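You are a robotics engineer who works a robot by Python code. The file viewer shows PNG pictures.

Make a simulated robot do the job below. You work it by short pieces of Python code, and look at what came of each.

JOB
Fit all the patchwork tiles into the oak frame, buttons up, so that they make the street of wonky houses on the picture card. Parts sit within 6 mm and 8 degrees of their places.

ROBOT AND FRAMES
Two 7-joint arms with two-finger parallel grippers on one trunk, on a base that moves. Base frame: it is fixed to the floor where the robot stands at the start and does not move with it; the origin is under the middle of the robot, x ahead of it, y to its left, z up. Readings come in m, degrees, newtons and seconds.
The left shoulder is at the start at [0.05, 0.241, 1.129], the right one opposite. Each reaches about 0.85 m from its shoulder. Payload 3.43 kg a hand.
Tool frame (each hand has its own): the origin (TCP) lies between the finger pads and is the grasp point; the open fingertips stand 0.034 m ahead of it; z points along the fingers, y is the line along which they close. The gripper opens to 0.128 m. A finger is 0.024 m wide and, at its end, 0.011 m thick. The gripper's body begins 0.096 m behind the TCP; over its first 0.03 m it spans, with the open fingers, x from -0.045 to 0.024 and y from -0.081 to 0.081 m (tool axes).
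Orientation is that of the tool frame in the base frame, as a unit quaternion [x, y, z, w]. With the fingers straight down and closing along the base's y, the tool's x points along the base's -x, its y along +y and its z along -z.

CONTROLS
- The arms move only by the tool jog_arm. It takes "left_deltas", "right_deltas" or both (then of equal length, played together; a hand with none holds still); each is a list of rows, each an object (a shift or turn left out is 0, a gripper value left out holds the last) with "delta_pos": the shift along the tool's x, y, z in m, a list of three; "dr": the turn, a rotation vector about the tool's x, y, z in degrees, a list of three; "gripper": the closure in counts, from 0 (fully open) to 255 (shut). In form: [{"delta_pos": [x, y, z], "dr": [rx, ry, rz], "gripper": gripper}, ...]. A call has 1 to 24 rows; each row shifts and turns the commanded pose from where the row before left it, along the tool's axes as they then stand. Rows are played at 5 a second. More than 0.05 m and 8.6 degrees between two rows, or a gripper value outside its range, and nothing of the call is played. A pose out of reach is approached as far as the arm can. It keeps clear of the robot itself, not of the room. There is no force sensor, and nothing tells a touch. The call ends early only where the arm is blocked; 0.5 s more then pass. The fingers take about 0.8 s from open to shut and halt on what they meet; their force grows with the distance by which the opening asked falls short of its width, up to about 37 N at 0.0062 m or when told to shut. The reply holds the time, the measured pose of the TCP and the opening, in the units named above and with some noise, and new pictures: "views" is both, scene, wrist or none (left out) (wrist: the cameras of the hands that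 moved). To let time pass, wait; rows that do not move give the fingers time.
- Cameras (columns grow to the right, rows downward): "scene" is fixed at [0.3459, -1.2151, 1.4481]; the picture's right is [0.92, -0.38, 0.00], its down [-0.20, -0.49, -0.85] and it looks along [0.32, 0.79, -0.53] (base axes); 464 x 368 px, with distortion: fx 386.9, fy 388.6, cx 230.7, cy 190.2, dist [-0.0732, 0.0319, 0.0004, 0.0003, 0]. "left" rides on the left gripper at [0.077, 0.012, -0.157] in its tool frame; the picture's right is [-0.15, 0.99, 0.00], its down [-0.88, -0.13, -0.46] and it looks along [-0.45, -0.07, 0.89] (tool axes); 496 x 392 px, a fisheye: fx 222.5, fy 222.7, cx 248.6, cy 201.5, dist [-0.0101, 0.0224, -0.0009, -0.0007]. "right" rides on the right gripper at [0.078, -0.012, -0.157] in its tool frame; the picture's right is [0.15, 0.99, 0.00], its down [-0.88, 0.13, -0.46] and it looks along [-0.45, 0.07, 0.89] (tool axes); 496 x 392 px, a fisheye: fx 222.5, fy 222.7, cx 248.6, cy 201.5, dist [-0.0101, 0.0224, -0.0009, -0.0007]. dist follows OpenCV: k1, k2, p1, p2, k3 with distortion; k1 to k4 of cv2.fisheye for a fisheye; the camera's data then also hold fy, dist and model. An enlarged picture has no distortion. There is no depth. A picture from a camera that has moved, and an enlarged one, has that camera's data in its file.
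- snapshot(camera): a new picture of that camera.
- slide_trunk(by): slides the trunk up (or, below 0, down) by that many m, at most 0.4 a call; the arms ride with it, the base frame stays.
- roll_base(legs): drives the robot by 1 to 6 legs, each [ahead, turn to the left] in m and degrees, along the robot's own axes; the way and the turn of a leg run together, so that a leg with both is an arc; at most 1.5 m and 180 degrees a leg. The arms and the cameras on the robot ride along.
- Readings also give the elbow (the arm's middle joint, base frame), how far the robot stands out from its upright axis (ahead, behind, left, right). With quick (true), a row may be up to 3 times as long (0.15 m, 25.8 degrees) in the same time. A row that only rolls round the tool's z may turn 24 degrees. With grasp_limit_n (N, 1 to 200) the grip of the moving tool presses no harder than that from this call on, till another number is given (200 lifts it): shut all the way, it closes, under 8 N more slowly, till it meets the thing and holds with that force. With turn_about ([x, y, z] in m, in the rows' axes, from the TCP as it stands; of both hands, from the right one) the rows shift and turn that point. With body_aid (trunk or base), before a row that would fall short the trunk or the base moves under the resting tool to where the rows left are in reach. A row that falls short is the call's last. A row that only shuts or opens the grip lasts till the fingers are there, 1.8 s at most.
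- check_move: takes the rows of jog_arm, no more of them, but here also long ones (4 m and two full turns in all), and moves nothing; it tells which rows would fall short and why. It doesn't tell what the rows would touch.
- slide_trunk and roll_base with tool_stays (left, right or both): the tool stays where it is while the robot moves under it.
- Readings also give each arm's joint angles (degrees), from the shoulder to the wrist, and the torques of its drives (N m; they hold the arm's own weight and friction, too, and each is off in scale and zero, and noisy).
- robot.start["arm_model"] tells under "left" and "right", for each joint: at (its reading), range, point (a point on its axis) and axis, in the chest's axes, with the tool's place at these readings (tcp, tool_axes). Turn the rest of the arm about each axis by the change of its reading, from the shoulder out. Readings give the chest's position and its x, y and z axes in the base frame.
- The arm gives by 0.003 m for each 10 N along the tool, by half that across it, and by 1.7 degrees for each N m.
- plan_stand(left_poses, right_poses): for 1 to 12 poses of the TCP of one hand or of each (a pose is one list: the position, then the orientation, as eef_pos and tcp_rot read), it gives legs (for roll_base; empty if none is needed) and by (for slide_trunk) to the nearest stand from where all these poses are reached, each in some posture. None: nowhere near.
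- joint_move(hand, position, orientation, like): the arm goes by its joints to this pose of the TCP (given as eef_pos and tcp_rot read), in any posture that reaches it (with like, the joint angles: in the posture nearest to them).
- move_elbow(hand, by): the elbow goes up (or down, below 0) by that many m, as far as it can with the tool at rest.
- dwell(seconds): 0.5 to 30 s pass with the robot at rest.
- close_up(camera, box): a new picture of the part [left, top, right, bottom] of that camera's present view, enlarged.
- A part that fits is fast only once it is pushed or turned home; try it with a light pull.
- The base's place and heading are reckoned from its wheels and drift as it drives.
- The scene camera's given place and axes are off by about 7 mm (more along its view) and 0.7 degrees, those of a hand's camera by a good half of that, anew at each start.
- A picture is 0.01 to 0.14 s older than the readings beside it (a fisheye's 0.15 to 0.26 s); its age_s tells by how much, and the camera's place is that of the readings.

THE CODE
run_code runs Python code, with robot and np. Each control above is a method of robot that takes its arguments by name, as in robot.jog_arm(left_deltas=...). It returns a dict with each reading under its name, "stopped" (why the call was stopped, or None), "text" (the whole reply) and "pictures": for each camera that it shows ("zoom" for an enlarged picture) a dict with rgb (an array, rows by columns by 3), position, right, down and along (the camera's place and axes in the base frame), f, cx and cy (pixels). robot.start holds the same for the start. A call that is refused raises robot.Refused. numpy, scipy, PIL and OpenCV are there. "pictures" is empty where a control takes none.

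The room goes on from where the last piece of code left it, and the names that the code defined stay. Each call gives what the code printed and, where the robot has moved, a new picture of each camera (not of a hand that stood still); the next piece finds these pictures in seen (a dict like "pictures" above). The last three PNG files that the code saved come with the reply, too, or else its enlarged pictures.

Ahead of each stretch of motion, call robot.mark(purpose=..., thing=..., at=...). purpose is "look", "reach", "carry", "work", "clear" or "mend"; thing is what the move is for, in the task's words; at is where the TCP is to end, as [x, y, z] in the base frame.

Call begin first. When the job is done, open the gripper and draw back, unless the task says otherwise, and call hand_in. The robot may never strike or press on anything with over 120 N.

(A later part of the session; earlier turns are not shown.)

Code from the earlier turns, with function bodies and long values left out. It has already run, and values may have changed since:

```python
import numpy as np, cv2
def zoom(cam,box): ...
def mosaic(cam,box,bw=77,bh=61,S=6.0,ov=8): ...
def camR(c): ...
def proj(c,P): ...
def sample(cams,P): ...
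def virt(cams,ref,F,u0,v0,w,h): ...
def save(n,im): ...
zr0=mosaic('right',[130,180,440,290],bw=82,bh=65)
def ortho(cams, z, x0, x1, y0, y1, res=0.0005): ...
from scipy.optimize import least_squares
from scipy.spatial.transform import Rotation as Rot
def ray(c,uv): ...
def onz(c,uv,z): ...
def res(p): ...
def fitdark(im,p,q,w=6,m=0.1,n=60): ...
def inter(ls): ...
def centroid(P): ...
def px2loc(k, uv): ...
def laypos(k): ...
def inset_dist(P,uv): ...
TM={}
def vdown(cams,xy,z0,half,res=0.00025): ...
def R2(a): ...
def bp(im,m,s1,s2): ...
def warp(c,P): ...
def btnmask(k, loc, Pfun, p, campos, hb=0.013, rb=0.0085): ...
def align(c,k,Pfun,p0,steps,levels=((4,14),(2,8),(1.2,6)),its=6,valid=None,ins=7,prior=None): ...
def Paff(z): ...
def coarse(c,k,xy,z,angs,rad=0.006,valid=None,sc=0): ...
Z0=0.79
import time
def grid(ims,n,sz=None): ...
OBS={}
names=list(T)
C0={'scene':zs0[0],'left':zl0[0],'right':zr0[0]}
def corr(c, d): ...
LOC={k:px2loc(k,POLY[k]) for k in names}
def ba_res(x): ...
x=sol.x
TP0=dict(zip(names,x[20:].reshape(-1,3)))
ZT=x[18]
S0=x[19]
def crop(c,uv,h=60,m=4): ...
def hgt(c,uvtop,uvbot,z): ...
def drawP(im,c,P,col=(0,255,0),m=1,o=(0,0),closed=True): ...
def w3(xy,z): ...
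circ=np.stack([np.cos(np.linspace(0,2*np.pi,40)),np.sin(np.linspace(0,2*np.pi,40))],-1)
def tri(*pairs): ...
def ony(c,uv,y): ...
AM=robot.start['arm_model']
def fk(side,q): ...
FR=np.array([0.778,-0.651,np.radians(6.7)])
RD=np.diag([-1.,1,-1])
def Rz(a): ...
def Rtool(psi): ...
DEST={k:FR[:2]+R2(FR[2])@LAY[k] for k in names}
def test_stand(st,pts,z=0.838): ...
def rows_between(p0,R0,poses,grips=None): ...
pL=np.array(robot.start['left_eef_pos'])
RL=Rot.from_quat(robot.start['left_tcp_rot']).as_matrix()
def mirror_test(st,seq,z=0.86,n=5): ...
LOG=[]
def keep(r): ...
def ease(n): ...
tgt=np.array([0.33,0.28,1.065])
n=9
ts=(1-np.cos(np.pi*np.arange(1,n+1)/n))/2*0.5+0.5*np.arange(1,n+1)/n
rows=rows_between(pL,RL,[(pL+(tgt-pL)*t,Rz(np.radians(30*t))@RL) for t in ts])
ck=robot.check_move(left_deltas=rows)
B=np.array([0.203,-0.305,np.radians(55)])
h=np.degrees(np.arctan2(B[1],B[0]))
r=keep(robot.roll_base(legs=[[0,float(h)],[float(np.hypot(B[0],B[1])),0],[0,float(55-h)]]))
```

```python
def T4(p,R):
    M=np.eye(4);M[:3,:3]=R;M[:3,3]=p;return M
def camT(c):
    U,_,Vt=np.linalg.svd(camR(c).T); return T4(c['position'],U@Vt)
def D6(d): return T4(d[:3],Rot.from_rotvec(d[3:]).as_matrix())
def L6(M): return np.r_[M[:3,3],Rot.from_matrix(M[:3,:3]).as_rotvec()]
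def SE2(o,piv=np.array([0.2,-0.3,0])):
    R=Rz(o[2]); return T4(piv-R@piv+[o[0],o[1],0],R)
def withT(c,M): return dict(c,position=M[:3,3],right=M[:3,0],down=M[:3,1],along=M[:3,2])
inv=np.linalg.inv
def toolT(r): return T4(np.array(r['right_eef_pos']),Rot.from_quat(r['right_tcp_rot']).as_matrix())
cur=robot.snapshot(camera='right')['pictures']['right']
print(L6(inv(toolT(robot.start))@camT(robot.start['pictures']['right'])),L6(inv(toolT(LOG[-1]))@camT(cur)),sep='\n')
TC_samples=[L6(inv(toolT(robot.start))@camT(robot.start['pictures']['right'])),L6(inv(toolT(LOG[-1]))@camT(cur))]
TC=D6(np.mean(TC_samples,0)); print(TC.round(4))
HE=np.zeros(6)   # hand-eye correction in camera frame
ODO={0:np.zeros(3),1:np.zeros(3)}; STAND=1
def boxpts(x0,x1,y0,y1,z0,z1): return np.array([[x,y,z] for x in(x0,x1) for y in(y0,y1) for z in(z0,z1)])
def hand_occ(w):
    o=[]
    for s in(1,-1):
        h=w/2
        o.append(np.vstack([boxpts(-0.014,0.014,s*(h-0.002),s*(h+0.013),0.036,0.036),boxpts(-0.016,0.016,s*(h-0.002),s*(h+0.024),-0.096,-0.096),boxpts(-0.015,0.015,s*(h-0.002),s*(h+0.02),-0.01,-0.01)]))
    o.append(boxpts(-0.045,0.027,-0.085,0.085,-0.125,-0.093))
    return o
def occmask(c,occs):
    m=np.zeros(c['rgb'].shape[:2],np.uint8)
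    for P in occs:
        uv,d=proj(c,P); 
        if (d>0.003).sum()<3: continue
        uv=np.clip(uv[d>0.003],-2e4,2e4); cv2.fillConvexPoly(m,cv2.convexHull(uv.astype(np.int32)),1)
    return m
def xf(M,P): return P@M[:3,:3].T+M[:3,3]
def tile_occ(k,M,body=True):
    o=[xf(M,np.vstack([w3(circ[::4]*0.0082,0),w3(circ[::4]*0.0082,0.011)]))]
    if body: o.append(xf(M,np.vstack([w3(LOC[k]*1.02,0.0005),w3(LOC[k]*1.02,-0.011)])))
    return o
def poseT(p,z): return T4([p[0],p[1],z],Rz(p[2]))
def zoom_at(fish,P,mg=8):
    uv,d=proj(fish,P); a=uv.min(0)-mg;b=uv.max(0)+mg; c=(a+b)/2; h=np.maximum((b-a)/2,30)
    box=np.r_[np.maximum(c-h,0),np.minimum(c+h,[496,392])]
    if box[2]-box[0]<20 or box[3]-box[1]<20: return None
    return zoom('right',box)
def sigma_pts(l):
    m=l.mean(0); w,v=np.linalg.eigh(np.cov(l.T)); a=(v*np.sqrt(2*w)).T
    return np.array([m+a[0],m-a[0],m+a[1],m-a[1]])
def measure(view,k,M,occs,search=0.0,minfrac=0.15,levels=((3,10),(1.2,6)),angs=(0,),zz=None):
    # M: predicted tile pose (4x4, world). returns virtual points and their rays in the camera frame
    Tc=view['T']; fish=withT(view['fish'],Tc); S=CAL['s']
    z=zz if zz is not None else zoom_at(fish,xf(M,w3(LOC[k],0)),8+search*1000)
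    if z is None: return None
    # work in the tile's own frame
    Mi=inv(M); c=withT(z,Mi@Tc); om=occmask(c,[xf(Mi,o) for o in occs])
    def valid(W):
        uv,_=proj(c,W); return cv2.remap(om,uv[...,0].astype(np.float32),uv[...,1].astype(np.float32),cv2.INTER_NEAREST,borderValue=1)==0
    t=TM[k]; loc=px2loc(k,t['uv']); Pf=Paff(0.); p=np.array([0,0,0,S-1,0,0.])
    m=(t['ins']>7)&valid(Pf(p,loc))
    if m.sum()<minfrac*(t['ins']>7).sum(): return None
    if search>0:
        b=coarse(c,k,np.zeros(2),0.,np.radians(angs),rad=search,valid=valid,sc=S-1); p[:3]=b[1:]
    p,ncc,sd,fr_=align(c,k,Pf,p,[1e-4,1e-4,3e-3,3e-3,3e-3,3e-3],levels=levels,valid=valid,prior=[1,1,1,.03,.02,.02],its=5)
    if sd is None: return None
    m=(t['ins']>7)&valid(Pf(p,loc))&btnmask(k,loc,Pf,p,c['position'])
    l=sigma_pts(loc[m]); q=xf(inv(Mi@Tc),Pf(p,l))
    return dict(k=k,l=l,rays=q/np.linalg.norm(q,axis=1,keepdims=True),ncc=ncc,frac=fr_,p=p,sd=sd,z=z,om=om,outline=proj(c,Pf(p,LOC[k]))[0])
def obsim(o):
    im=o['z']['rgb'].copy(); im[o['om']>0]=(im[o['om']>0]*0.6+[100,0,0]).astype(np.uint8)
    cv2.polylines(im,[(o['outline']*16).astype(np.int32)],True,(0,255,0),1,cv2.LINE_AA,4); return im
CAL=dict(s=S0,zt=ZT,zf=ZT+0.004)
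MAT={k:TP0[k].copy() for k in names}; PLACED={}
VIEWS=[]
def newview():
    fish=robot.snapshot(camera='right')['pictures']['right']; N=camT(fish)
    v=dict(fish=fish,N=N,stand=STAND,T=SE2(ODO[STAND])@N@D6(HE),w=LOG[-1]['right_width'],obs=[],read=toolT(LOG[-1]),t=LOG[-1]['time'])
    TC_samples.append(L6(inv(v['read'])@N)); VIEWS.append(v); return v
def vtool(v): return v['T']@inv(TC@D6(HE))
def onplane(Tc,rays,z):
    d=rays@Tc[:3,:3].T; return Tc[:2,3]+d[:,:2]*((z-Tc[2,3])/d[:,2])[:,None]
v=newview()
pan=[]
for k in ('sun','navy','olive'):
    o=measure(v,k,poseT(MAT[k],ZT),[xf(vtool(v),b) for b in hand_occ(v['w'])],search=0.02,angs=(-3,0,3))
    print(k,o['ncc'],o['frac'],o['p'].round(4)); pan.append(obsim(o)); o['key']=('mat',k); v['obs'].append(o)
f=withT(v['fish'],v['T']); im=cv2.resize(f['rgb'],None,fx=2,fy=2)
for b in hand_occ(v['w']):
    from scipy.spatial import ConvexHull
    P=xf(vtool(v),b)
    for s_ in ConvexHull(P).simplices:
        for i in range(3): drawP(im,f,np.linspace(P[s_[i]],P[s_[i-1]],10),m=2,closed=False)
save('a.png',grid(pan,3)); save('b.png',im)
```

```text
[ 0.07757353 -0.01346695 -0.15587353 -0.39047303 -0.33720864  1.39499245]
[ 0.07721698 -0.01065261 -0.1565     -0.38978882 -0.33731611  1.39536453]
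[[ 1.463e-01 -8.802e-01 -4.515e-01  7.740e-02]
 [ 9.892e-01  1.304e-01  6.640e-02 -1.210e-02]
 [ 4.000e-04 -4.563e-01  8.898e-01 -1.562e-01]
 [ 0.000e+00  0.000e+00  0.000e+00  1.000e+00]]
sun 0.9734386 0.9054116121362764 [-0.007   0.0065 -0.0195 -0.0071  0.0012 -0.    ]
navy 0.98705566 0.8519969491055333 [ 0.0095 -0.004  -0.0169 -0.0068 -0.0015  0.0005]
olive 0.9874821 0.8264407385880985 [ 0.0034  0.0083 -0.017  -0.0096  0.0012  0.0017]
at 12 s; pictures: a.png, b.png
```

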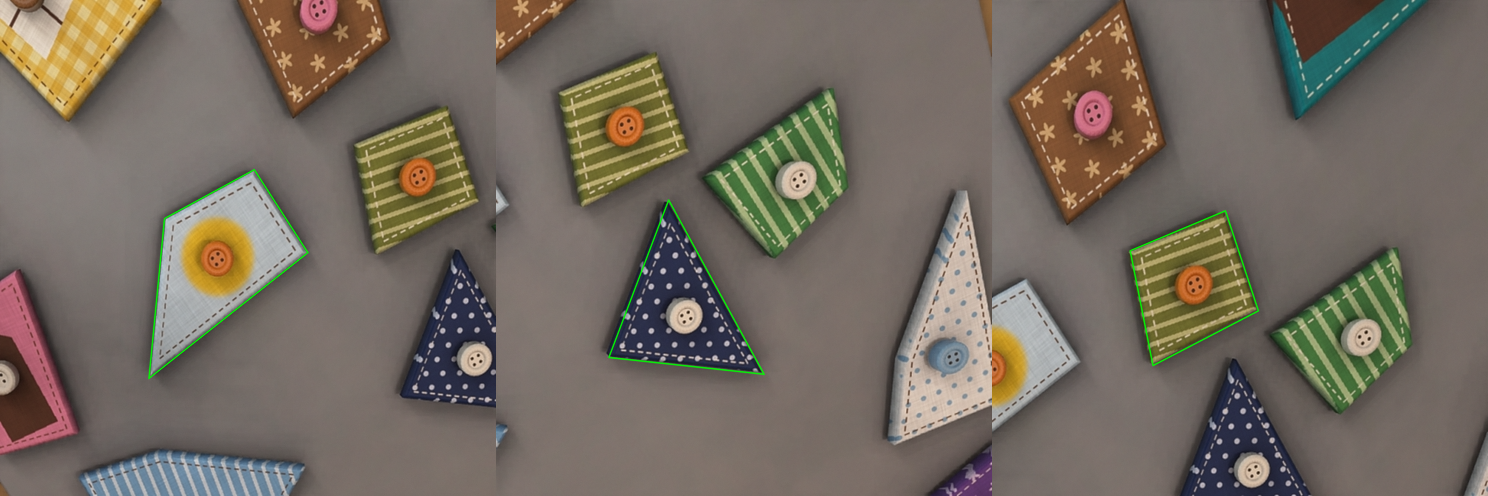

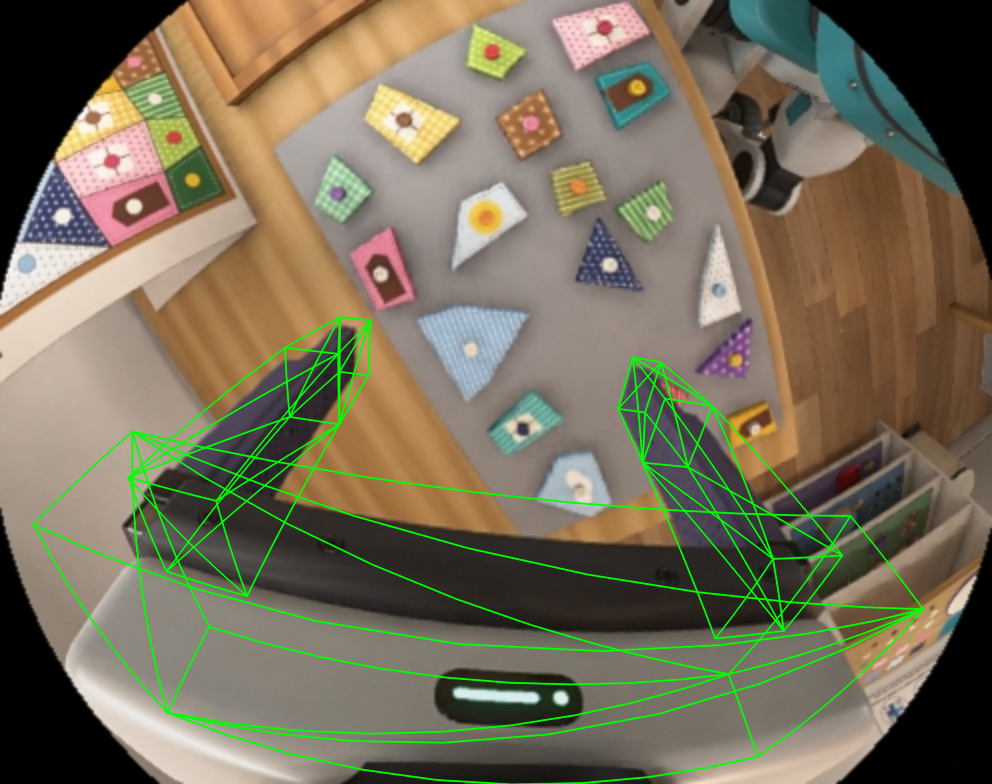

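```python
TC[:3,3]=[0.078,-0.012,-0.157]
def hand_occ(w):
    o=[]
    for s in(1,-1):
        h=w/2
        o.append(np.vstack([boxpts(-0.0135,0.0135,s*(h-0.002),s*(h+0.0135),0.036,0.036),boxpts(-0.016,0.016,s*(h-0.002),s*(h+0.026),-0.096,-0.096),boxpts(-0.015,0.015,s*(h-0.002),s*(h+0.024),-0.02,-0.02)]))
    o.append(boxpts(-0.045,0.021,-0.085,0.085,-0.125,-0.096))
    return o
def readN(fish,pos):
    R=camT(fish)[:3,:3]; Rt=R@TC[:3,:3].T
    return T4(np.array(pos)+Rt@TC[:3,3],R)
def newview():
    fish=robot.snapshot(camera='right')['pictures']['right']; N=readN(fish,LOG[-1]['right_eef_pos'])
    v=dict(fish=fish,N=N,stand=STAND,T=SE2(ODO[STAND])@N@D6(HE),w=LOG[-1]['right_width'],obs=[],read=toolT(LOG[-1]),t=LOG[-1]['time'],id=len(VIEWS))
    TC_samples.append(L6(inv(v['read'])@camT(fish))); VIEWS.append(v); return v
v['N']=readN(v['fish'],LOG[-1]['right_eef_pos']); v['id']=0
def hocc(v): return [xf(v['T']@inv(TC),b) for b in hand_occ(v['w'])] if 'TCV' not in globals() else [xf(v['T']@inv(TCV),b) for b in hand_occ(v['w'])]
def gn(P,blocks,fixed=(),its=6,verbose=False):
    keys=[k for k in P if k not in fixed and any(k in b[1] for b in blocks)]; idx={};n=0
    for k in keys: idx[k]=slice(n,n+len(P[k])); n+=len(P[k])
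    for it in range(its):
        H=np.eye(n)*1e-6;g=np.zeros(n);cost=0
        for fn,ks,*rob in blocks:
            a=[P[k] for k in ks]; r=fn(*a); w=1.
            if rob: w=1/(1+(r**2).mean()/rob[0]**2)
            cost+=w*r@r; J=[];I=[]
            for j,k in enumerate(ks):
                if k not in idx: continue
                for i in range(len(a[j])):
                    b=list(a); b[j]=a[j].copy(); b[j][i]+=1e-6; J.append((fn(*b)-r)/1e-6); I.append(idx[k].start+i)
            if not I: continue
            J=np.array(J); H[np.ix_(I,I)]+=w*J@J.T; g[I]+=w*J@r
        d=-np.linalg.solve(H,g)
        for k in keys: P[k]=P[k]+d[idx[k]]
        if verbose: print(it,cost,np.abs(d).max())
        if np.abs(d).max()<2e-6: break
    C=np.linalg.inv(H); return {k:np.sqrt(np.diag(C)[idx[k]]) for k in keys}
def obs_sig(o): return 0.00008*(1+8*max(0,0.95-o['ncc']))/np.sqrt(max(o['frac'],0.1))*o.get('mul',1)
def obs_block(T0,o,vk,zk):
    sg=obs_sig(o)
    def fn(d,p,z,s):
        return ((onplane(T0@D6(d),o['rays'],z[0])-(o['l']*s[0]@R2(p[2]).T+p[:2]))/sg).ravel()
    return (fn,(vk,o['key'],zk,'s'),3.)
def tilepose(key): return MAT[key[1]] if key[0]=='mat' else PLACED[key[1]]
def pnp(v,sp=0.003,sr=0.5):
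    P={'v':np.zeros(6),'zt':np.array([CAL['zt']]),'zf':np.array([CAL['zf']]),'s':np.array([CAL['s']])}; T0=v['T'].copy(); bl=[]
    for o in v['obs']:
        P[o['key']]=tilepose(o['key']); bl.append(obs_block(T0,o,'v','zt' if o['key'][0]=='mat' else 'zf')[:2])
    Np=SE2(ODO[v['stand']])@v['N']@D6(HE)
    bl.append((lambda d:L6(inv(Np)@T0@D6(d))/np.r_[[sp]*3,[np.radians(sr)]*3],('v',)))
    sd=gn(P,bl,fixed=[k for k in P if k!='v']); v['T']=T0@D6(P['v']); return sd['v']
# start views as generic observations
OLD=[]
for nm in C0:
    Tn=camT(C0[nm]); ob=[]
    for (n2,k),p in OBS.items():
        if n2!=nm: continue
        l=sigma_pts(px2loc(k,TM[k]['uv'])[TM[k]['ins']>7]); q=xf(inv(Tn),Paff(Z0)(p,l))
        ob.append(dict(k=k,key=('mat',k),l=l,rays=q/np.linalg.norm(q,axis=1,keepdims=True),ncc=0.95,frac=1,mul=2.5 if nm=='scene' else 1.5))
    OLD.append(dict(name=nm,N=Tn,T=camT(corr(C0[nm],x[6*list(C0).index(nm):][:6])),obs=ob,stand=0))
OLD[2]['N']=readN(zr0[0],[0.35315,-0.36325,1.06155])
EXTRA=[]
def full_ba(views=None,verbose=True,sp=0.0004,sr=0.08):
    global HE
    views=VIEWS if views is None else views
    P={'he':HE.copy(),'zt':np.array([CAL['zt']]),'zf':np.array([CAL['zf']]),'s':np.array([CAL['s']])}; bl=[]
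    for s_ in ODO: P['odo',s_]=ODO[s_].copy()
    allv=OLD+list(views); T0s=[w['T'].copy() for w in allv]
    for i,w in enumerate(allv):
        vk=('v',i);P[vk]=np.zeros(6);T0=T0s[i]
        for o in w['obs']:
            if o['key'][0]=='gone': continue
            P.setdefault(o['key'],np.array(tilepose(o['key']) if o['key'][0]!='mat' else MAT[o['key'][1]])); bl.append(obs_block(T0,o,vk,'zt' if o['key'][0]=='mat' else 'zf'))
        if w.get('name') in('scene','left'):
            a=1 if w['name']=='scene' else 0.55
            bl.append((lambda d,T0=T0,N=w['N'],a=a:L6(inv(N)@T0@D6(d))/a/np.r_[0.004,0.004,0.007,[np.radians(0.45)]*3],(vk,)))
        else:
            bl.append((lambda d,he,od,T0=T0,N=w['N']:L6(inv(SE2(od)@N@inv(TC))@T0@D6(d)@inv(TC@D6(he)))/np.r_[[sp]*3,[np.radians(sr)]*3],(vk,'he',('odo',w['stand']))))
    bl.append((lambda he:he/np.r_[0.0025,0.0025,0.004,[np.radians(0.28)]*3],('he',)))
    bl.append((lambda z,zf:(zf-z-0.004)/0.002,('zt','zf')))
    for s_ in ODO: bl.append((lambda o:o/0.05,(('odo',s_),)))
    for e in EXTRA: bl.append(e)
    sd=gn(P,bl,fixed=[('odo',0)])
    HE=P['he']; CAL.update(zt=P['zt'][0],zf=P['zf'][0],s=P['s'][0])
    for s_ in ODO: ODO[s_]=P['odo',s_]
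    for i,w in enumerate(allv): w['T']=T0s[i]@D6(P['v',i])
    for k in P:
        if k[0]=='mat': MAT[k[1]]=P[k]
        if k[0]=='fr': PLACED[k[1]]=P[k]
    if verbose:
        print('HE',(HE[:3]*1e3).round(2),np.degrees(HE[3:]).round(2),'+-',(sd['he'][:3]*1e3).round(2),np.degrees(sd['he'][3:]).round(2))
        print(CAL,sd['zt'],sd['s'],{s_:o.round(4).tolist() for s_,o in ODO.items()})
        rs=[np.sqrt((b[0](*[P[k] for k in b[1]])**2).mean()) for b in bl if len(b)==3]; print('obs rms',np.median(rs).round(2),np.max(rs).round(2))
        for w in allv[2:][-12:]:
            e=L6(inv(SE2(ODO[w['stand']])@w['N']@inv(TC))@vtool(w)); print('  view',w.get('id'),len(w['obs']),(e[:3]*1e3).round(2),np.degrees(e[3:]).round(2))
def scan(v,keys,extra_occ=(),search=0.0,minncc=0.6,verbose=True,**kw):
    oc=hocc(v)+list(extra_occ); out=[]
    for key in keys:
        k=key[1]; M=poseT(tilepose(key),CAL['zt'] if key[0]=='mat' else CAL['zf'])
        q=xf(inv(v['T']),M[:3,3]); d=M[:3,3]-v['T'][:3,3]
        uv=proj(withT(v['fish'],v['T']),M[:3,3])[0]
        if np.arccos(q[2]/np.linalg.norm(q))>np.radians(62) or not(5<uv[0]<490 and 0<uv[1]<300) or np.hypot(d[0],d[1])>-d[2]*1.5: continue
        oo=list(oc)
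        if key[0]=='fr':
            for k2,p2 in PLACED.items():
                if k2!=k and np.linalg.norm(p2[:2]-M[:2,3])<0.11: oo+=tile_occ(k2,poseT(p2,CAL['zf']),body=False)
        o=measure(v,k,M,oo,search=search,**kw)
        if o is None: continue
        if verbose: print('  ',key,'ncc %.2f frac %.2f'%(o['ncc'],o['frac']),(o['p'][:2]*1e3).round(2),np.degrees(o['p'][2]).round(2),(o['p'][3:]-[CAL['s']-1,0,0]).round(3))
        if o['ncc']>minncc: o['key']=key; v['obs']=[a for a in v['obs'] if a['key']!=key]+[o]; out.append(o)
    return out
pnp(v,sp=0.02,sr=1)
t0=time.time(); ob=scan(v,[('mat',k) for k in names]); print(time.time()-t0)
full_ba(); print(time.time()-t0)
save('a.png',grid([obsim(o) for o in ob],5,300))
```

```text
('mat', 'white') ncc 0.99 frac 0.85 [0.19 0.3 ] -0.07 [0.003 0.002 0.001]
   ('mat', 'cloud') ncc 0.96 frac 0.92 [ 0.13 -0.31] -0.03 [ 0.003 -0.002 -0.   ]
   ('mat', 'bstripe') ncc 0.99 frac 0.95 [-0.21 -0.27] -0.09 [ 0. -0.  0.]
   ('mat', 'sun') ncc 0.98 frac 0.91 [-0.01 -0.06] -0.07 [-0.001  0.001 -0.   ]
   ('mat', 'navy') ncc 0.99 frac 0.85 [-0.08  0.16] 0.05 [ 0.001 -0.001 -0.   ]
   ('mat', 'purple') ncc 0.98 frac 0.80 [0.27 0.32] 0.0 [ 0.003 -0.001  0.002]
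   ('mat', 'pdoor') ncc 0.99 frac 0.89 [ 0.15 -0.39] -0.02 [-0.004  0.002  0.   ]
   ('mat', 'pwin') ncc 0.99 frac 0.90 [-0.04 -0.11] 0.07 [-0.     0.001  0.   ]
   ('mat', 'ywin') ncc 0.98 frac 0.91 [0.22 0.03] 0.01 [0.    0.001 0.   ]
   ('mat', 'ydoor') ncc 0.97 frac 0.62 [-0.56  0.59] -0.02 [ 0.002 -0.002 -0.002]
   ('mat', 'tdoor') ncc 0.98 frac 0.88 [ 0.11 -0.11] 0.07 [ 0.002  0.002 -0.   ]
   ('mat', 'twin') ncc 0.99 frac 0.88 [0.09 0.07] -0.06 [-0.002 -0.     0.001]
   ('mat', 'lime') ncc 0.99 frac 0.80 [-0.23 -0.18] 0.07 [-0.003 -0.001  0.   ]
   ('mat', 'gstripe') ncc 0.99 frac 0.82 [0.11 0.12] -0.03 [-0.001  0.003  0.001]
   ('mat', 'brown') ncc 0.98 frac 0.87 [0.01 0.23] 0.08 [-0.003  0.001 -0.   ]
   ('mat', 'mint') ncc 0.98 frac 0.83 [ 0.27 -0.23] 0.02 [-0.004  0.002 -0.   ]
   ('mat', 'olive') ncc 0.99 frac 0.83 [-0.16 -0.  ] 0.07 [-0.002  0.001  0.002]
25.83958625793457
HE [-0.92  0.27  0.7 ] [ 0.15  0.19 -0.14] +- [1.69 1.63 2.45] [0.06 0.09 0.14]
{'s': np.float64(0.9939862922654977), 'zt': np.float64(0.8015743197471122), 'zf': np.float64(0.8055743197471121)} [0.00282604] [0.00473231] {0: [0.0, 0.0, 0.0], 1: [-0.0079, -0.0005, 0.0146]}
obs rms 0.39 0.83
  view None 10 [-0.01 -0.02  0.33] [-0.07 -0.04 -0.02]
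  view 0 17 [ 0.    0.   -0.33] [ 0.06  0.05 -0.  ]
25.988819122314453
at 12 s; pictures: a.png
```

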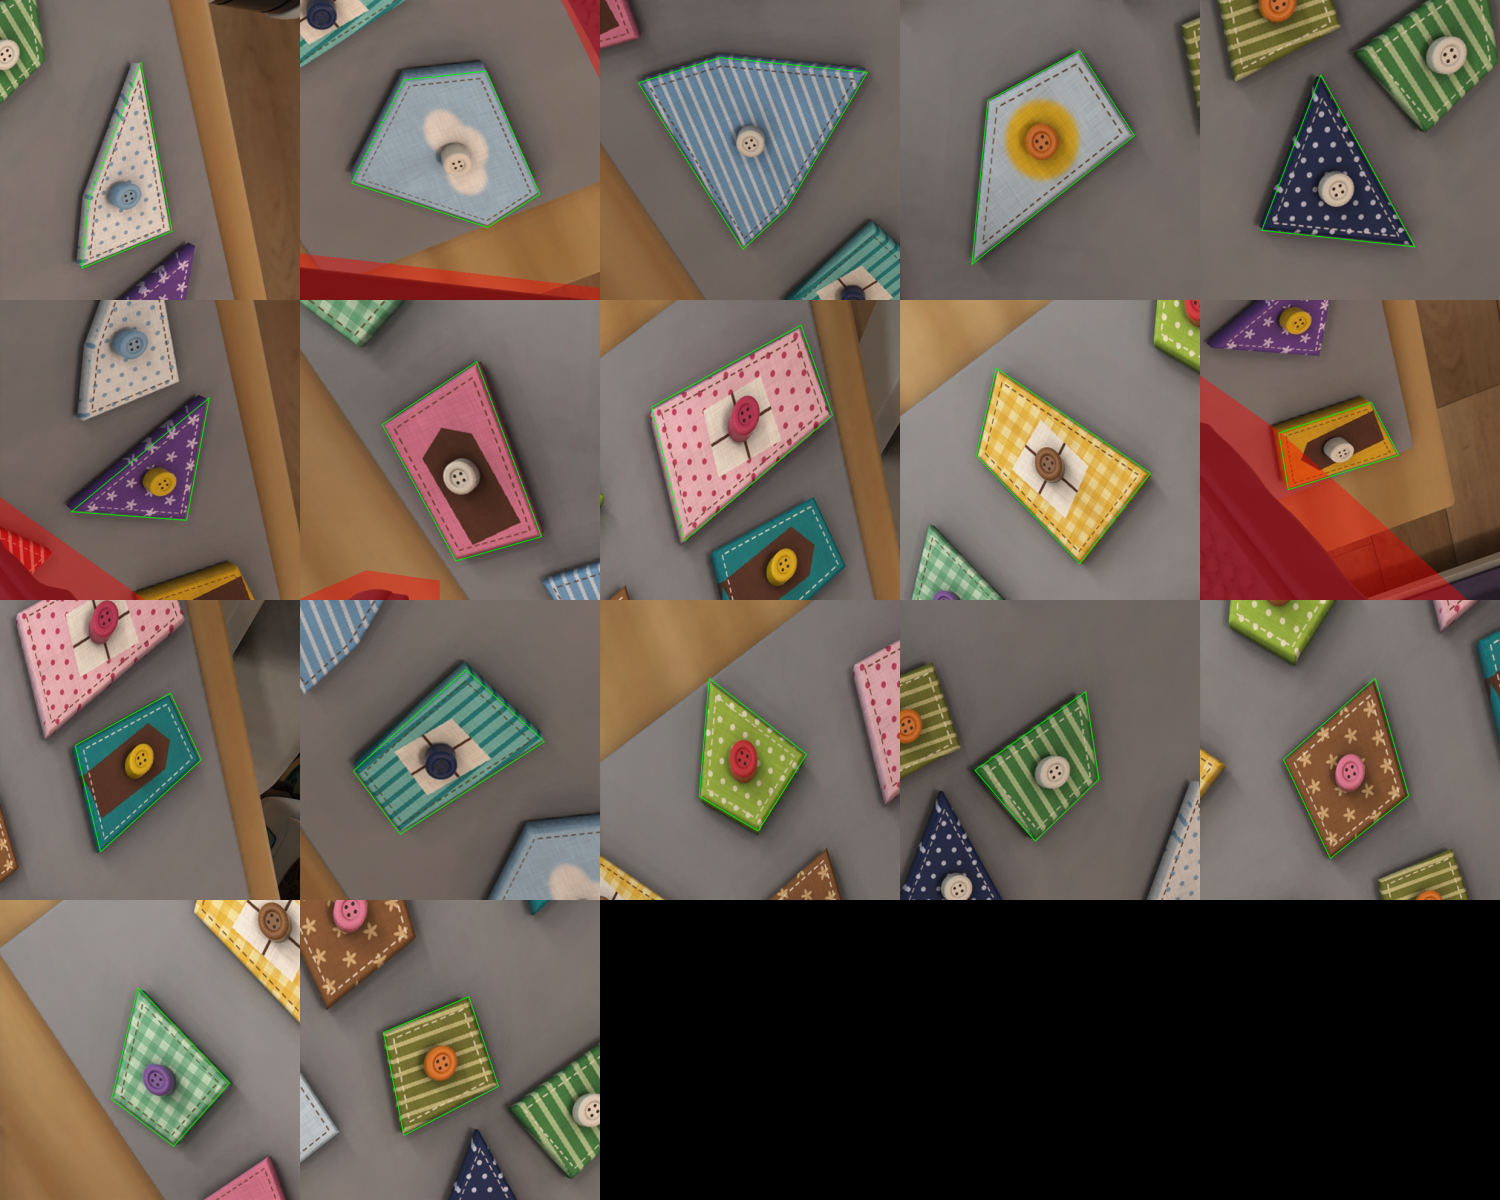

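```python
TCV=TC@D6(HE)
ft=withT(v['fish'],TCV); pan=[]; FZ=[]
for s_ in(1,-1):
    P=boxpts(-0.012,0.012,s_*0.064,s_*0.075,0.034,0.034)[[0,2,6,4]]
    z=zoom_at(ft,P,12); c=withT(z,TCV); FZ.append(z); im=cv2.resize(np.clip((z['rgb']/255.)**0.6*255,0,255).astype(np.uint8),None,fx=1.5,fy=1.5,interpolation=cv2.INTER_CUBIC)
    drawP(im,c,P,m=1.5); drawP(im,c,np.array([[0.012,s_*0.064,0.034],[0.012,s_*0.064,0.0]]),m=1.5);drawP(im,c,np.array([[-0.012,s_*0.064,0.034],[-0.012,s_*0.064,0.0]]),m=1.5); pan.append(im)
save('a.png',grid(pan,2))
pan=[]
for k in ('olive','sun'):
    o=[o for o in v['obs'] if o['k']==k][0]; M=poseT(MAT[k],CAL['zt']); c=withT(o['z'],inv(M)@v['T'])
    im=cv2.resize(c['rgb'],None,fx=2,fy=2,interpolation=cv2.INTER_CUBIC); print(k,c['position'])
    drawP(im,c,w3(LOC[k]*CAL['s'],0),m=2); drawP(im,c,w3(LOC[k]*CAL['s'],-0.01),(255,0,0),m=2); pan.append(im[100:-100,100:-100])
save('b.png',grid(pan,2))
```

```text
olive [0.02458712 0.06976237 0.41645829]
sun [0.02124095 0.01157968 0.41645829]
at 12 s; pictures: a.png, b.png
```

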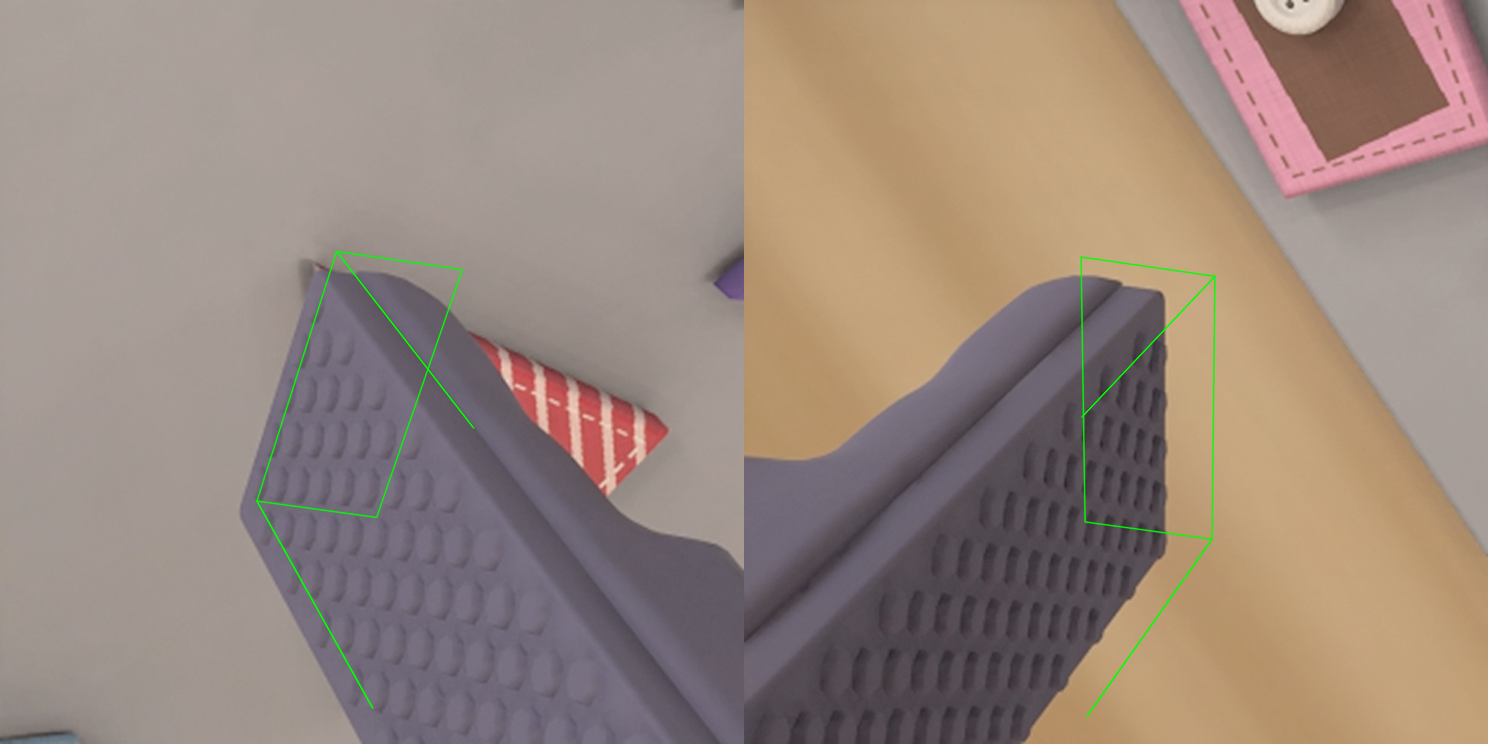

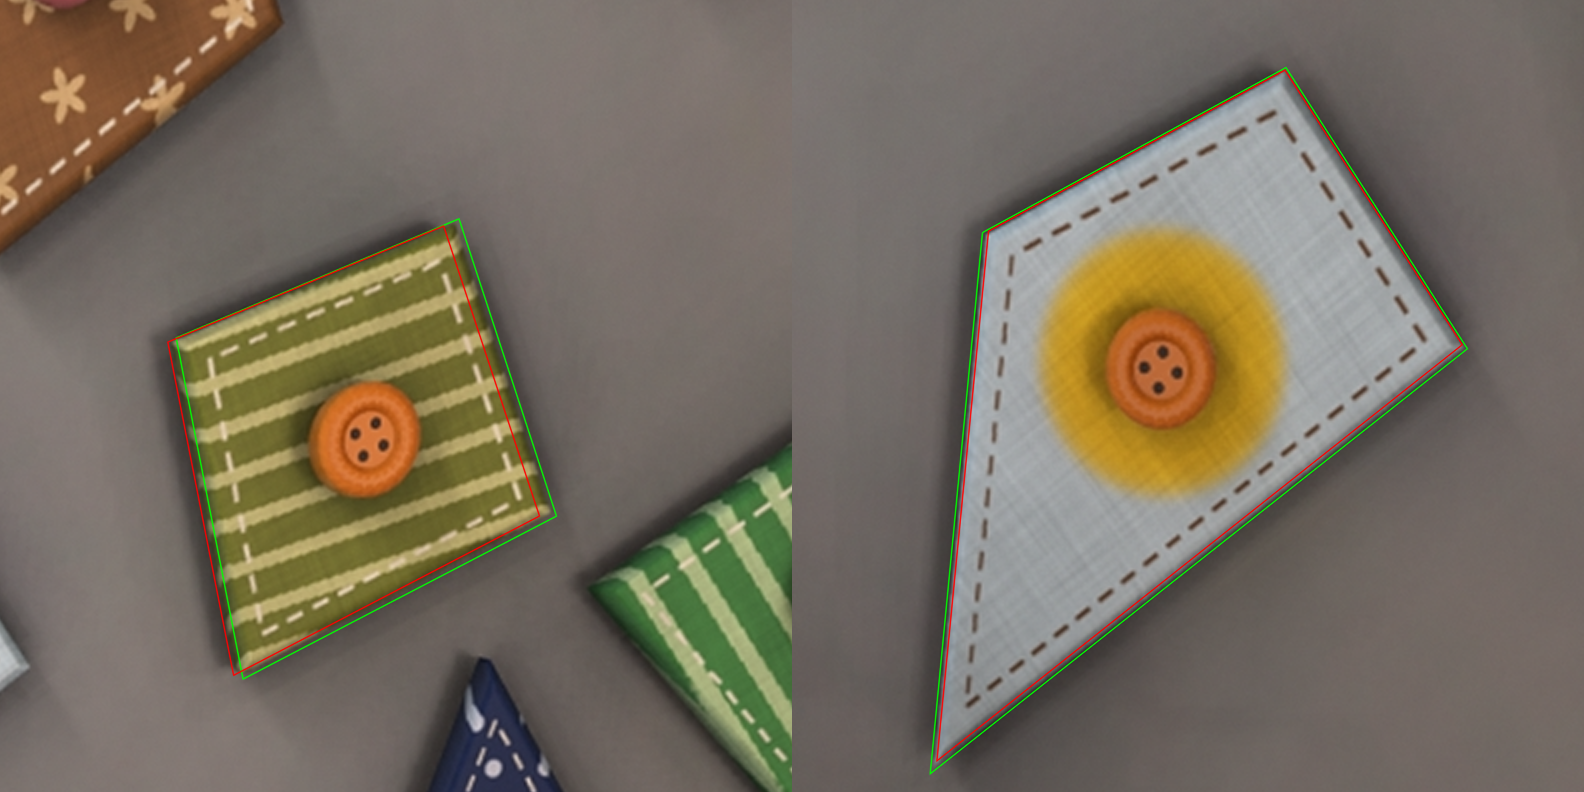

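```python
def wrap(a): return (a+np.pi)%(2*np.pi)-np.pi
def base_world():
    b=np.array(LOG[-1]['robot x, y, heading']); M=SE2(ODO[STAND])@T4([b[0],b[1],0],Rz(np.radians(b[2]))); return np.array([M[0,3],M[1,3],np.arctan2(M[1,0],M[0,0])])
def shoulder(st): return st[:2]+R2(st[2])@[0.05,-0.241]
def azf(st,p):
    d=p-shoulder(st); return np.degrees(np.arctan2(d[1],d[0])+np.arccos(min(1,np.linalg.norm(d)/0.611)))
def j7(st,p,psi): return -180+azf(st,p)-psi
def yawplan(seq,stands,psi0=None,lim=140,j0=None):
    G=np.arange(-400,200,5.); cost=np.zeros(len(G)) if psi0 is None else None; hist=[]; prev=None if psi0 is None else [(0.,psi0,[])]
    for k,st in zip(seq,stands):
        D=np.degrees(wrap(FR[2]-MAT[k][2])); cand=[]
        for d in ([D] if abs(D)<150 else [D,D-360*np.sign(D)]):
            for g in G:
                a,b=j7(st,MAT[k][:2],g),j7(st,DEST[k],g+d)
                if abs(a)>lim or abs(b)>lim: continue
                c=abs(d)+0.002*(a*a+b*b)/2+0.15*abs(a-b)
                if prev is None: cand.append((c,g+d,[(k,g,g+d,a,b)]))
                else:
                    pc=min(prev,key=lambda q:q[0]+abs(q[1]-g)*0.6+0.003*(q[1]-g)**2); cand.append((pc[0]+abs(pc[1]-g)*0.6+0.003*(pc[1]-g)**2+c,g+d,pc[2]+[(k,g,g+d,a,b)]))
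        prev=cand
    return min(prev,key=lambda q:q[0])[2]
stB=base_world(); print(stB,shoulder(stB)); stA=np.r_[stB[:2],np.radians(12)]
seqB='white cloud bstripe sun navy red purple twin ydoor dgreen pdoor'.split(); seqA='pwin ywin tdoor lime gstripe olive mint brown'.split()
YP=yawplan(seqB+seqA,[stB]*11+[stA]*8)
for y in YP: print(y[0],np.round(y[1:]),np.linalg.norm(MAT[y[0]][:2]-shoulder(stB if y[0] in seqB else stA)).round(3),np.linalg.norm(DEST[y[0]]-shoulder(stB if y[0] in seqB else stA)).round(3))
def ik(p,R,q0,elz=0.05):
    lo,hi=np.array(AM['right']['range']).T
    def f(q):
        t,Rr,pts,_=fk('right',q); return np.r_[(t-p)*100,Rot.from_matrix(R.T@Rr).as_rotvec()*30,(pts[3][2]-elz)*10]
    s=least_squares(f,q0,bounds=(lo,hi)); return s.x,s.cost
psi=np.radians(YP[0][1]); l=R2(-stB[2])@(MAT['white'][:2]-stB[:2])
for elz in (0.0,0.05,0.1):
    print(ik(np.r_[l,0.93-1.129],Rtool(psi-stB[2]),[100,50,80,110,60,90,0],elz),ik(np.r_[l,0.93-1.129],Rtool(psi-stB[2]),[100,50,-80,110,-60,90,0],elz))
```

```text
[ 0.21376096 -0.30734804  1.0356484 ] [ 0.44656594 -0.38724074]
white [-140. -226.  101.   74.] 0.289 0.413
cloud [-225.  -41.  134. -124.] 0.533 0.45
bstripe [ -45.  -44.  -47. -139.] 0.402 0.508
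sun [   5. -183.  -94.  -15.] 0.288 0.559
navy [-100.  -99.   38.  -55.] 0.274 0.387
red [ -10. -184.  -55.   11.] 0.418 0.448
purple [ -80. -181.   35.   -9.] 0.37 0.512
twin [ -80. -269.  -10.   74.] 0.465 0.499
ydoor [-190. -192.  136.   15.] 0.467 0.425
dgreen [-195. -198.  124.   46.] 0.497 0.284
pdoor [-225. -128.  117.  -22.] 0.391 0.33
pwin [-185.   -4.  104. -138.] 0.264 0.436
ywin [   0. -115. -115.  -35.] 0.45 0.45
tdoor [ -70. -253.   -4.   87.] 0.301 0.488
lime [-240.  -97.  139.  -40.] 0.351 0.378
gstripe [-100. -196.   22.   50.] 0.409 0.394
olive [-220. -127.  132.  -44.] 0.413 0.465
mint [-185.  -28.   55. -136.] 0.541 0.441
brown [ -30.  -24.  -64. -131.] 0.384 0.417
(array([147.22785447, -23.        , 147.        , 131.65961884,
        62.69472229,  58.97645794, -51.38255297]), np.float64(99.92504918537234)) (array([ 89.23031876,  43.68840381, -81.02726482, 130.59772191,
       -84.90461203,  96.75869024, 106.5137067 ]), np.float64(5.215940571316472e-28))
(array([147.3249383 , -23.        , 147.        , 131.73104334,
        62.6651621 ,  58.95629014, -51.39963485]), np.float64(98.87721035621678)) (array([102.59993891,  44.01204078, -95.12716558, 130.59680409,
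       -80.74130792,  86.91585122, 105.27557619]), np.float64(1.1235521238170298e-27))
(array([147.42187067, -23.        , 147.        , 131.80231888,
        62.6356093 ,  58.93611683, -51.41661864]), np.float64(98.07792801031262)) (array([ 115.77730565,   41.93554207, -109.0560538 ,  130.59557651,
        -76.15591343,   76.97934959,  103.22733887]), np.float64(1.4519088845755257e-27))
at 12 s; pictures: none, as the robot has not moved
```

```python
YP=yawplan(seqB+seqA,[stB]*11+[stA]*8,psi0=59)
for y in YP: print(y[0],np.round(y[1:]))
psi=np.radians(YP[0][1])
q1,c_=ik(np.r_[l,0.92-1.129],Rtool(psi-stB[2]),[100,50,-80,110,-60,90,0],0.05); print(q1,c_)
q0=np.array(LOG[-1]['right_joint angles'])
for t in np.linspace(0,1,11):
    p,R,pts,_=fk('right',q0+(q1-q0)*t); Mw=T4([stB[0],stB[1],1.129],Rz(stB[2]))
    print(xf(Mw,p).round(3),np.degrees(np.arccos(-R[2,2])).round(0),xf(Mw,pts[3]).round(3))
```

```text
white [  60.  -26.  -99. -126.]
cloud [   5. -171.  -96.    6.]
bstripe [-110. -109.   18.  -74.]
sun [ -25. -213.  -64.   15.]
navy [-115. -114.   53.  -40.]
red [ -15. -189.  -50.   16.]
purple [ -80. -181.   35.   -9.]
twin [ -80. -269.  -10.   74.]
ydoor [-190. -192.  136.   15.]
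dgreen [-195. -198.  124.   46.]
pdoor [-225. -128.  117.  -22.]
pwin [-185.   -4.  104. -138.]
ywin [   0. -115. -115.  -35.]
tdoor [ -70. -253.   -4.   87.]
lime [-240.  -97.  139.  -40.]
gstripe [-100. -196.   22.   50.]
olive [-220. -127.  132.  -44.]
mint [-185.  -28.   55. -136.]
brown [ -30.  -24.  -64. -131.]
[102.77624724  43.88135215 -97.4899414  130.84214251 -82.102782
  85.09232295 -94.63389789] 5.270238051391143e-24
[ 0.708 -0.189  1.062] 0.0 [ 0.702 -0.488  1.274]
[ 0.719 -0.209  1.04 ] 5.0 [ 0.704 -0.52   1.24 ]
[ 0.716 -0.215  1.013] 10.0 [ 0.709 -0.537  1.2  ]
[ 0.699 -0.205  0.986] 16.0 [ 0.717 -0.538  1.16 ]
[ 0.671 -0.184  0.965] 20.0 [ 0.726 -0.523  1.124]
[ 0.635 -0.157  0.95 ] 23.0 [ 0.737 -0.494  1.098]
[ 0.595 -0.132  0.943] 24.0 [ 0.747 -0.455  1.085]
[ 0.555 -0.113  0.938] 22.0 [ 0.754 -0.411  1.087]
[ 0.523 -0.103  0.934] 18.0 [ 0.756 -0.365  1.105]
[ 0.503 -0.101  0.927] 10.0 [ 0.751 -0.324  1.136]
code24:9: RuntimeWarning: invalid value encountered in arccos
  print(xf(Mw,p).round(3),np.degrees(np.arccos(-R[2,2])).round(0),xf(Mw,pts[3]).round(3))
[ 0.503 -0.104  0.92 ] nan [ 0.737 -0.29   1.179]
at 12 s; pictures: none, as the robot has not moved
```

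```python
def to_odo(M): return inv(SE2(ODO[STAND]))@M
NAME=dict(white='white dotted sky tile',cloud='cloud tile',bstripe='blue striped sky tile',sun='sun tile',navy='navy roof tile',red='red roof tile',purple='purple roof tile',pdoor='pink door tile',pwin='pink window tile',ywin='yellow window tile',ydoor='yellow door tile',tdoor='teal door tile',twin='teal window tile',dgreen='dark green tile',lime='lime dotted tile',gstripe='green striped tile',brown='brown flowered tile',mint='mint checked tile',olive='olive striped tile')
Mo=to_odo(T4(np.r_[MAT['white'][:2],0.905],Rtool(np.radians(60))))
robot.mark(purpose='reach',thing=NAME['white'],at=[float(Mo[0,3]),float(Mo[1,3]),0.838])
r=keep(robot.joint_move(hand='right',position=Mo[:3,3].tolist(),orientation=Rot.from_matrix(Mo[:3,:3]).as_quat().tolist(),like=q1.tolist())); print(r['text'],Mo[:3,3],Rot.from_matrix(Mo[:3,:3]).as_quat())
CMD=Mo.copy()
v=newview(); ob=scan(v,[('mat',k) for k in ('white','navy','gstripe')],search=0.008); pnp(v,0.005,1)
ob=scan(v,[('mat',k) for k in names]); full_ba(); TCV=TC@D6(HE)
```

```text
time: 16.0
left_eef_pos: [0.1579, 0.1205, 1.0672]
left_tcp_rot: [-0.698, 0.716, 0.003, 0.0]
left_width: 0.1279
left_joint angles: [117.0, 65.5, -84.0, 121.3, -63.7, 109.5, -88.9]
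left_joint torques: [11.83, -4.62, 5.69, -3.89, 0.04, 0.25, 0.05]
left_elbow: [-0.1197, 0.1159, 1.1953]
right_eef_pos: [0.5132, -0.1072, 0.9056]
right_tcp_rot: [-0.492, 0.87, -0.001, 0.0]
right_width: 0.1281
right_joint angles: [102.3, 43.0, -99.8, 130.4, -83.8, 83.2, -94.3]
right_joint torques: [10.97, -0.57, 5.49, -0.66, 0.06, 0.14, -0.01]
right_elbow: [0.7471, -0.2927, 1.1749]
trunk travel left (down, up): [-0.299, 0.102]
robot x, y, heading: [0.2216, -0.3072, 58.5]
stands out: [0.385, 0.28, 0.578, 0.501]
chest position: [0.2229, -0.3086, 1.1256]
chest axes: [[0.5238, 0.8518, 0.0001], [-0.8518, 0.5238, -0.0001], [-0.0001, 0.0, 1.0]] [ 0.51336    -0.10782837  0.905     ] [-0.49365136  0.8696599   0.          0.        ]
   ('mat', 'white') ncc 0.98 frac 0.88 [ 1.2  -2.96] 0.4 [ 0.001  0.    -0.003]
   ('mat', 'navy') ncc 0.99 frac 0.67 [4.34 1.62] 0.33 [ 0.014  0.004 -0.   ]
   ('mat', 'gstripe') ncc 0.99 frac 0.82 [ 0.73 -3.87] 0.19 [0.004 0.001 0.003]
   ('mat', 'white') ncc 0.98 frac 0.88 [-0.18  0.01] -0.1 [-0.002  0.001  0.001]
   ('mat', 'bstripe') ncc 0.99 frac 0.49 [ 0.16 -0.15] 0.06 [ 0.003  0.    -0.002]
   ('mat', 'sun') ncc 0.98 frac 0.83 [-0.26  0.35] 0.04 [ 0.003  0.    -0.002]
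   ('mat', 'navy') ncc 0.99 frac 0.67 [0. 0.] 0.04 [ 0.001 -0.001 -0.   ]
   ('mat', 'red') ncc 0.99 frac 0.68 [0.12 0.43] 0.04 [-0.003  0.001 -0.001]
   ('mat', 'purple') ncc 0.99 frac 0.82 [-0.17  0.05] 0.02 [-0.002 -0.003  0.001]
   ('mat', 'pdoor') ncc 0.98 frac 0.83 [0.46 0.68] 0.06 [0.001 0.001 0.003]
   ('mat', 'ywin') ncc 0.95 frac 0.84 [-1.25 -0.14] 0.02 [0.008 0.004 0.001]
   ('mat', 'ydoor') ncc 0.99 frac 0.69 [ 0.03 -1.01] -0.01 [-0.008  0.002 -0.   ]
   ('mat', 'tdoor') ncc 0.99 frac 0.86 [0.11 0.28] -0.03 [ 0.005  0.001 -0.   ]
   ('mat', 'gstripe') ncc 0.99 frac 0.82 [0.1 0. ] -0.05 [-0.     0.003  0.001]
   ('mat', 'brown') ncc 0.96 frac 0.80 [ 0.32 -0.59] 0.02 [ 0.001  0.    -0.002]
   ('mat', 'mint') ncc 0.88 frac 0.74 [-0.47  1.39] 0.11 [ 0.004 -0.    -0.002]
   ('mat', 'olive') ncc 0.99 frac 0.77 [0.11 0.09] 0.03 [0.    0.001 0.003]
HE [-1.18  0.26  0.99] [0.26 0.39 0.27] +- [1.62 1.57 2.38] [0.05 0.06 0.1 ]
{'s': np.float64(0.9942194437931223), 'zt': np.float64(0.8009867257118785), 'zf': np.float64(0.8049867257118785)} [0.00235766] [0.00187219] {0: [0.0, 0.0, 0.0], 1: [-0.0074, -0.0017, 0.0141]}
obs rms 0.43 1.05
  view None 10 [-0.02 -0.04  0.39] [ 0.27 -0.18 -0.07]
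  view 0 17 [-0.53 -0.03 -0.22] [ 0.4  -0.11 -0.08]
  view 1 14 [ 0.53  0.04 -0.18] [-0.71  0.31  0.16]
at 16 s; pictures: scene, right, 239_zoom.png, 240_zoom.png, 241_zoom.png
```

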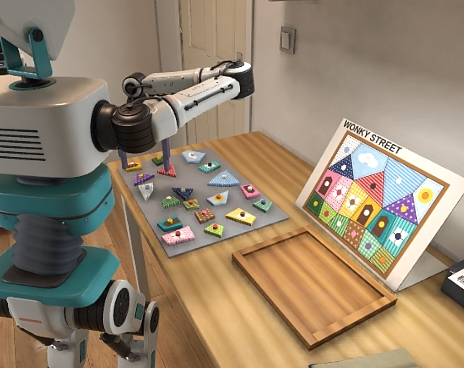

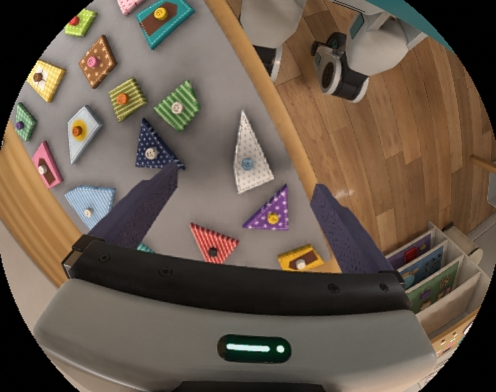

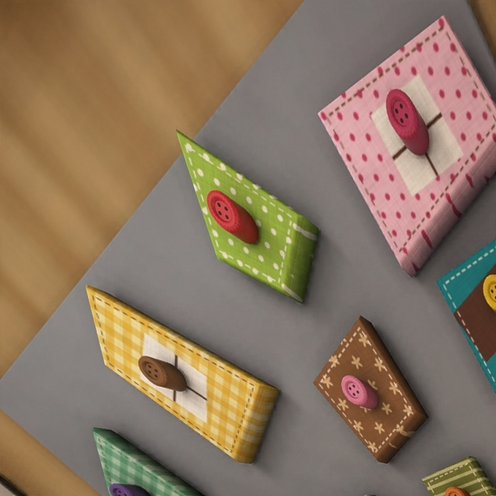

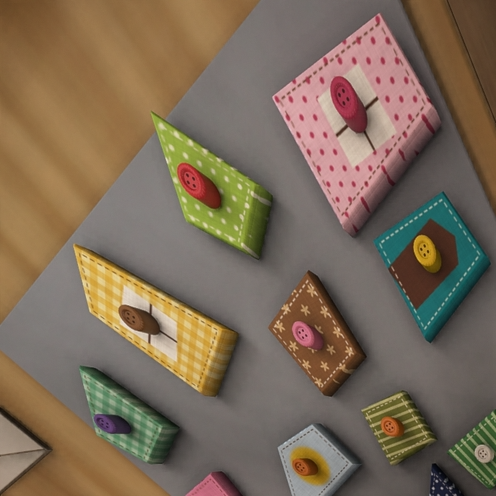

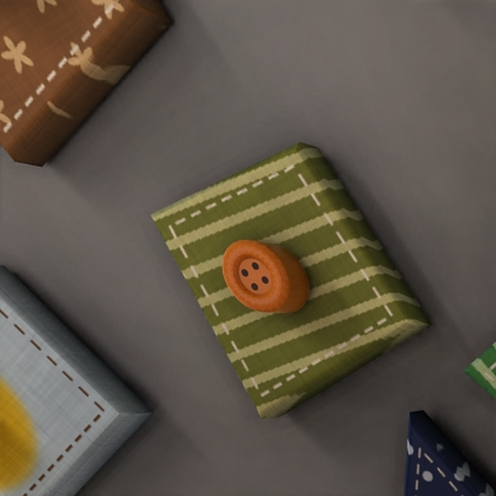

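```python
f2=robot.snapshot(camera='right')['pictures']['right']; print(f2['position'],f2['along'],f2['age_s'],v['fish']['position'],v['fish']['along'],v['fish']['age_s'],seen['right']['position'],seen['right']['along'])
v2=dict(v,fish=f2,obs=[]); ob=scan(v2,[('mat',k) for k in ('white','navy','gstripe','purple','red','tdoor')])
full_ba(sp=0.002,sr=0.5)
for w in VIEWS+[OLD[2]]:
    print(np.degrees(L6(inv(T4([0,0,0],RD))@vtool(w))[3:]).round(2), vtool(w)[:3,2].round(4), (w['N']@inv(TC))[:3,2].round(4))
save('a.png',obsim(ob[0]))
```

```text
[ 0.4809 -0.1804  1.0613] [ 0.1754  0.4184 -0.8912] 0.222 [ 0.4809 -0.1804  1.0613] [ 0.1754  0.4184 -0.8912] 0.222 [ 0.4809 -0.1804  1.0613] [ 0.1754  0.4184 -0.8912]
   ('mat', 'white') ncc 0.98 frac 0.88 [-0.12  0.01] -0.05 [-0.     0.002  0.   ]
   ('mat', 'navy') ncc 0.99 frac 0.69 [-0.01  0.03] 0.03 [ 0.001 -0.001  0.001]
   ('mat', 'gstripe') ncc 0.99 frac 0.83 [ 0.06 -0.01] -0.01 [-0.002  0.003  0.   ]
   ('mat', 'purple') ncc 0.99 frac 0.82 [0.08 0.02] 0.05 [ 0.002 -0.001  0.   ]
   ('mat', 'red') ncc 0.99 frac 0.70 [-0.02 -0.03] 0.02 [ 0.001 -0.001  0.   ]
   ('mat', 'tdoor') ncc 0.99 frac 0.86 [-0.02 -0.04] 0.02 [ 0.001  0.002 -0.   ]
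HE [-0.59  0.22  0.63] [0.12 0.21 0.08] +- [1.93 1.88 2.54] [0.2  0.21 0.23]
{'s': np.float64(0.9932367674906355), 'zt': np.float64(0.8018218486159383), 'zf': np.float64(0.8058218486159383)} [0.00273702] [0.00433671] {0: [0.0, 0.0, 0.0], 1: [-0.0077, -0.0025, 0.0175]}
obs rms 0.41 0.97
  view None 10 [-0.26 -0.36  0.55] [ 0.05 -0.04 -0.24]
  view 0 17 [-0.63  0.13 -0.18] [ 0.19  0.06 -0.06]
  view 1 14 [ 0.64 -0.12 -0.3 ] [-0.94  0.5   0.18]
[ 2.200e-01 -4.000e-02 -5.936e+01] [ 0.0024 -0.0028 -1.    ] [ 1.e-04 -3.e-04 -1.e+00]
[ -0.42   1.04 -59.84] [-0.0185 -0.0026 -0.9998] [-0.     -0.0032 -1.    ]
[ 0.15 -0.05 -0.14] [ 8.0e-04 -2.6e-03 -1.0e+00] [ 2.0e-04 -1.8e-03 -1.0e+00]
at 16 s; pictures: a.png
```

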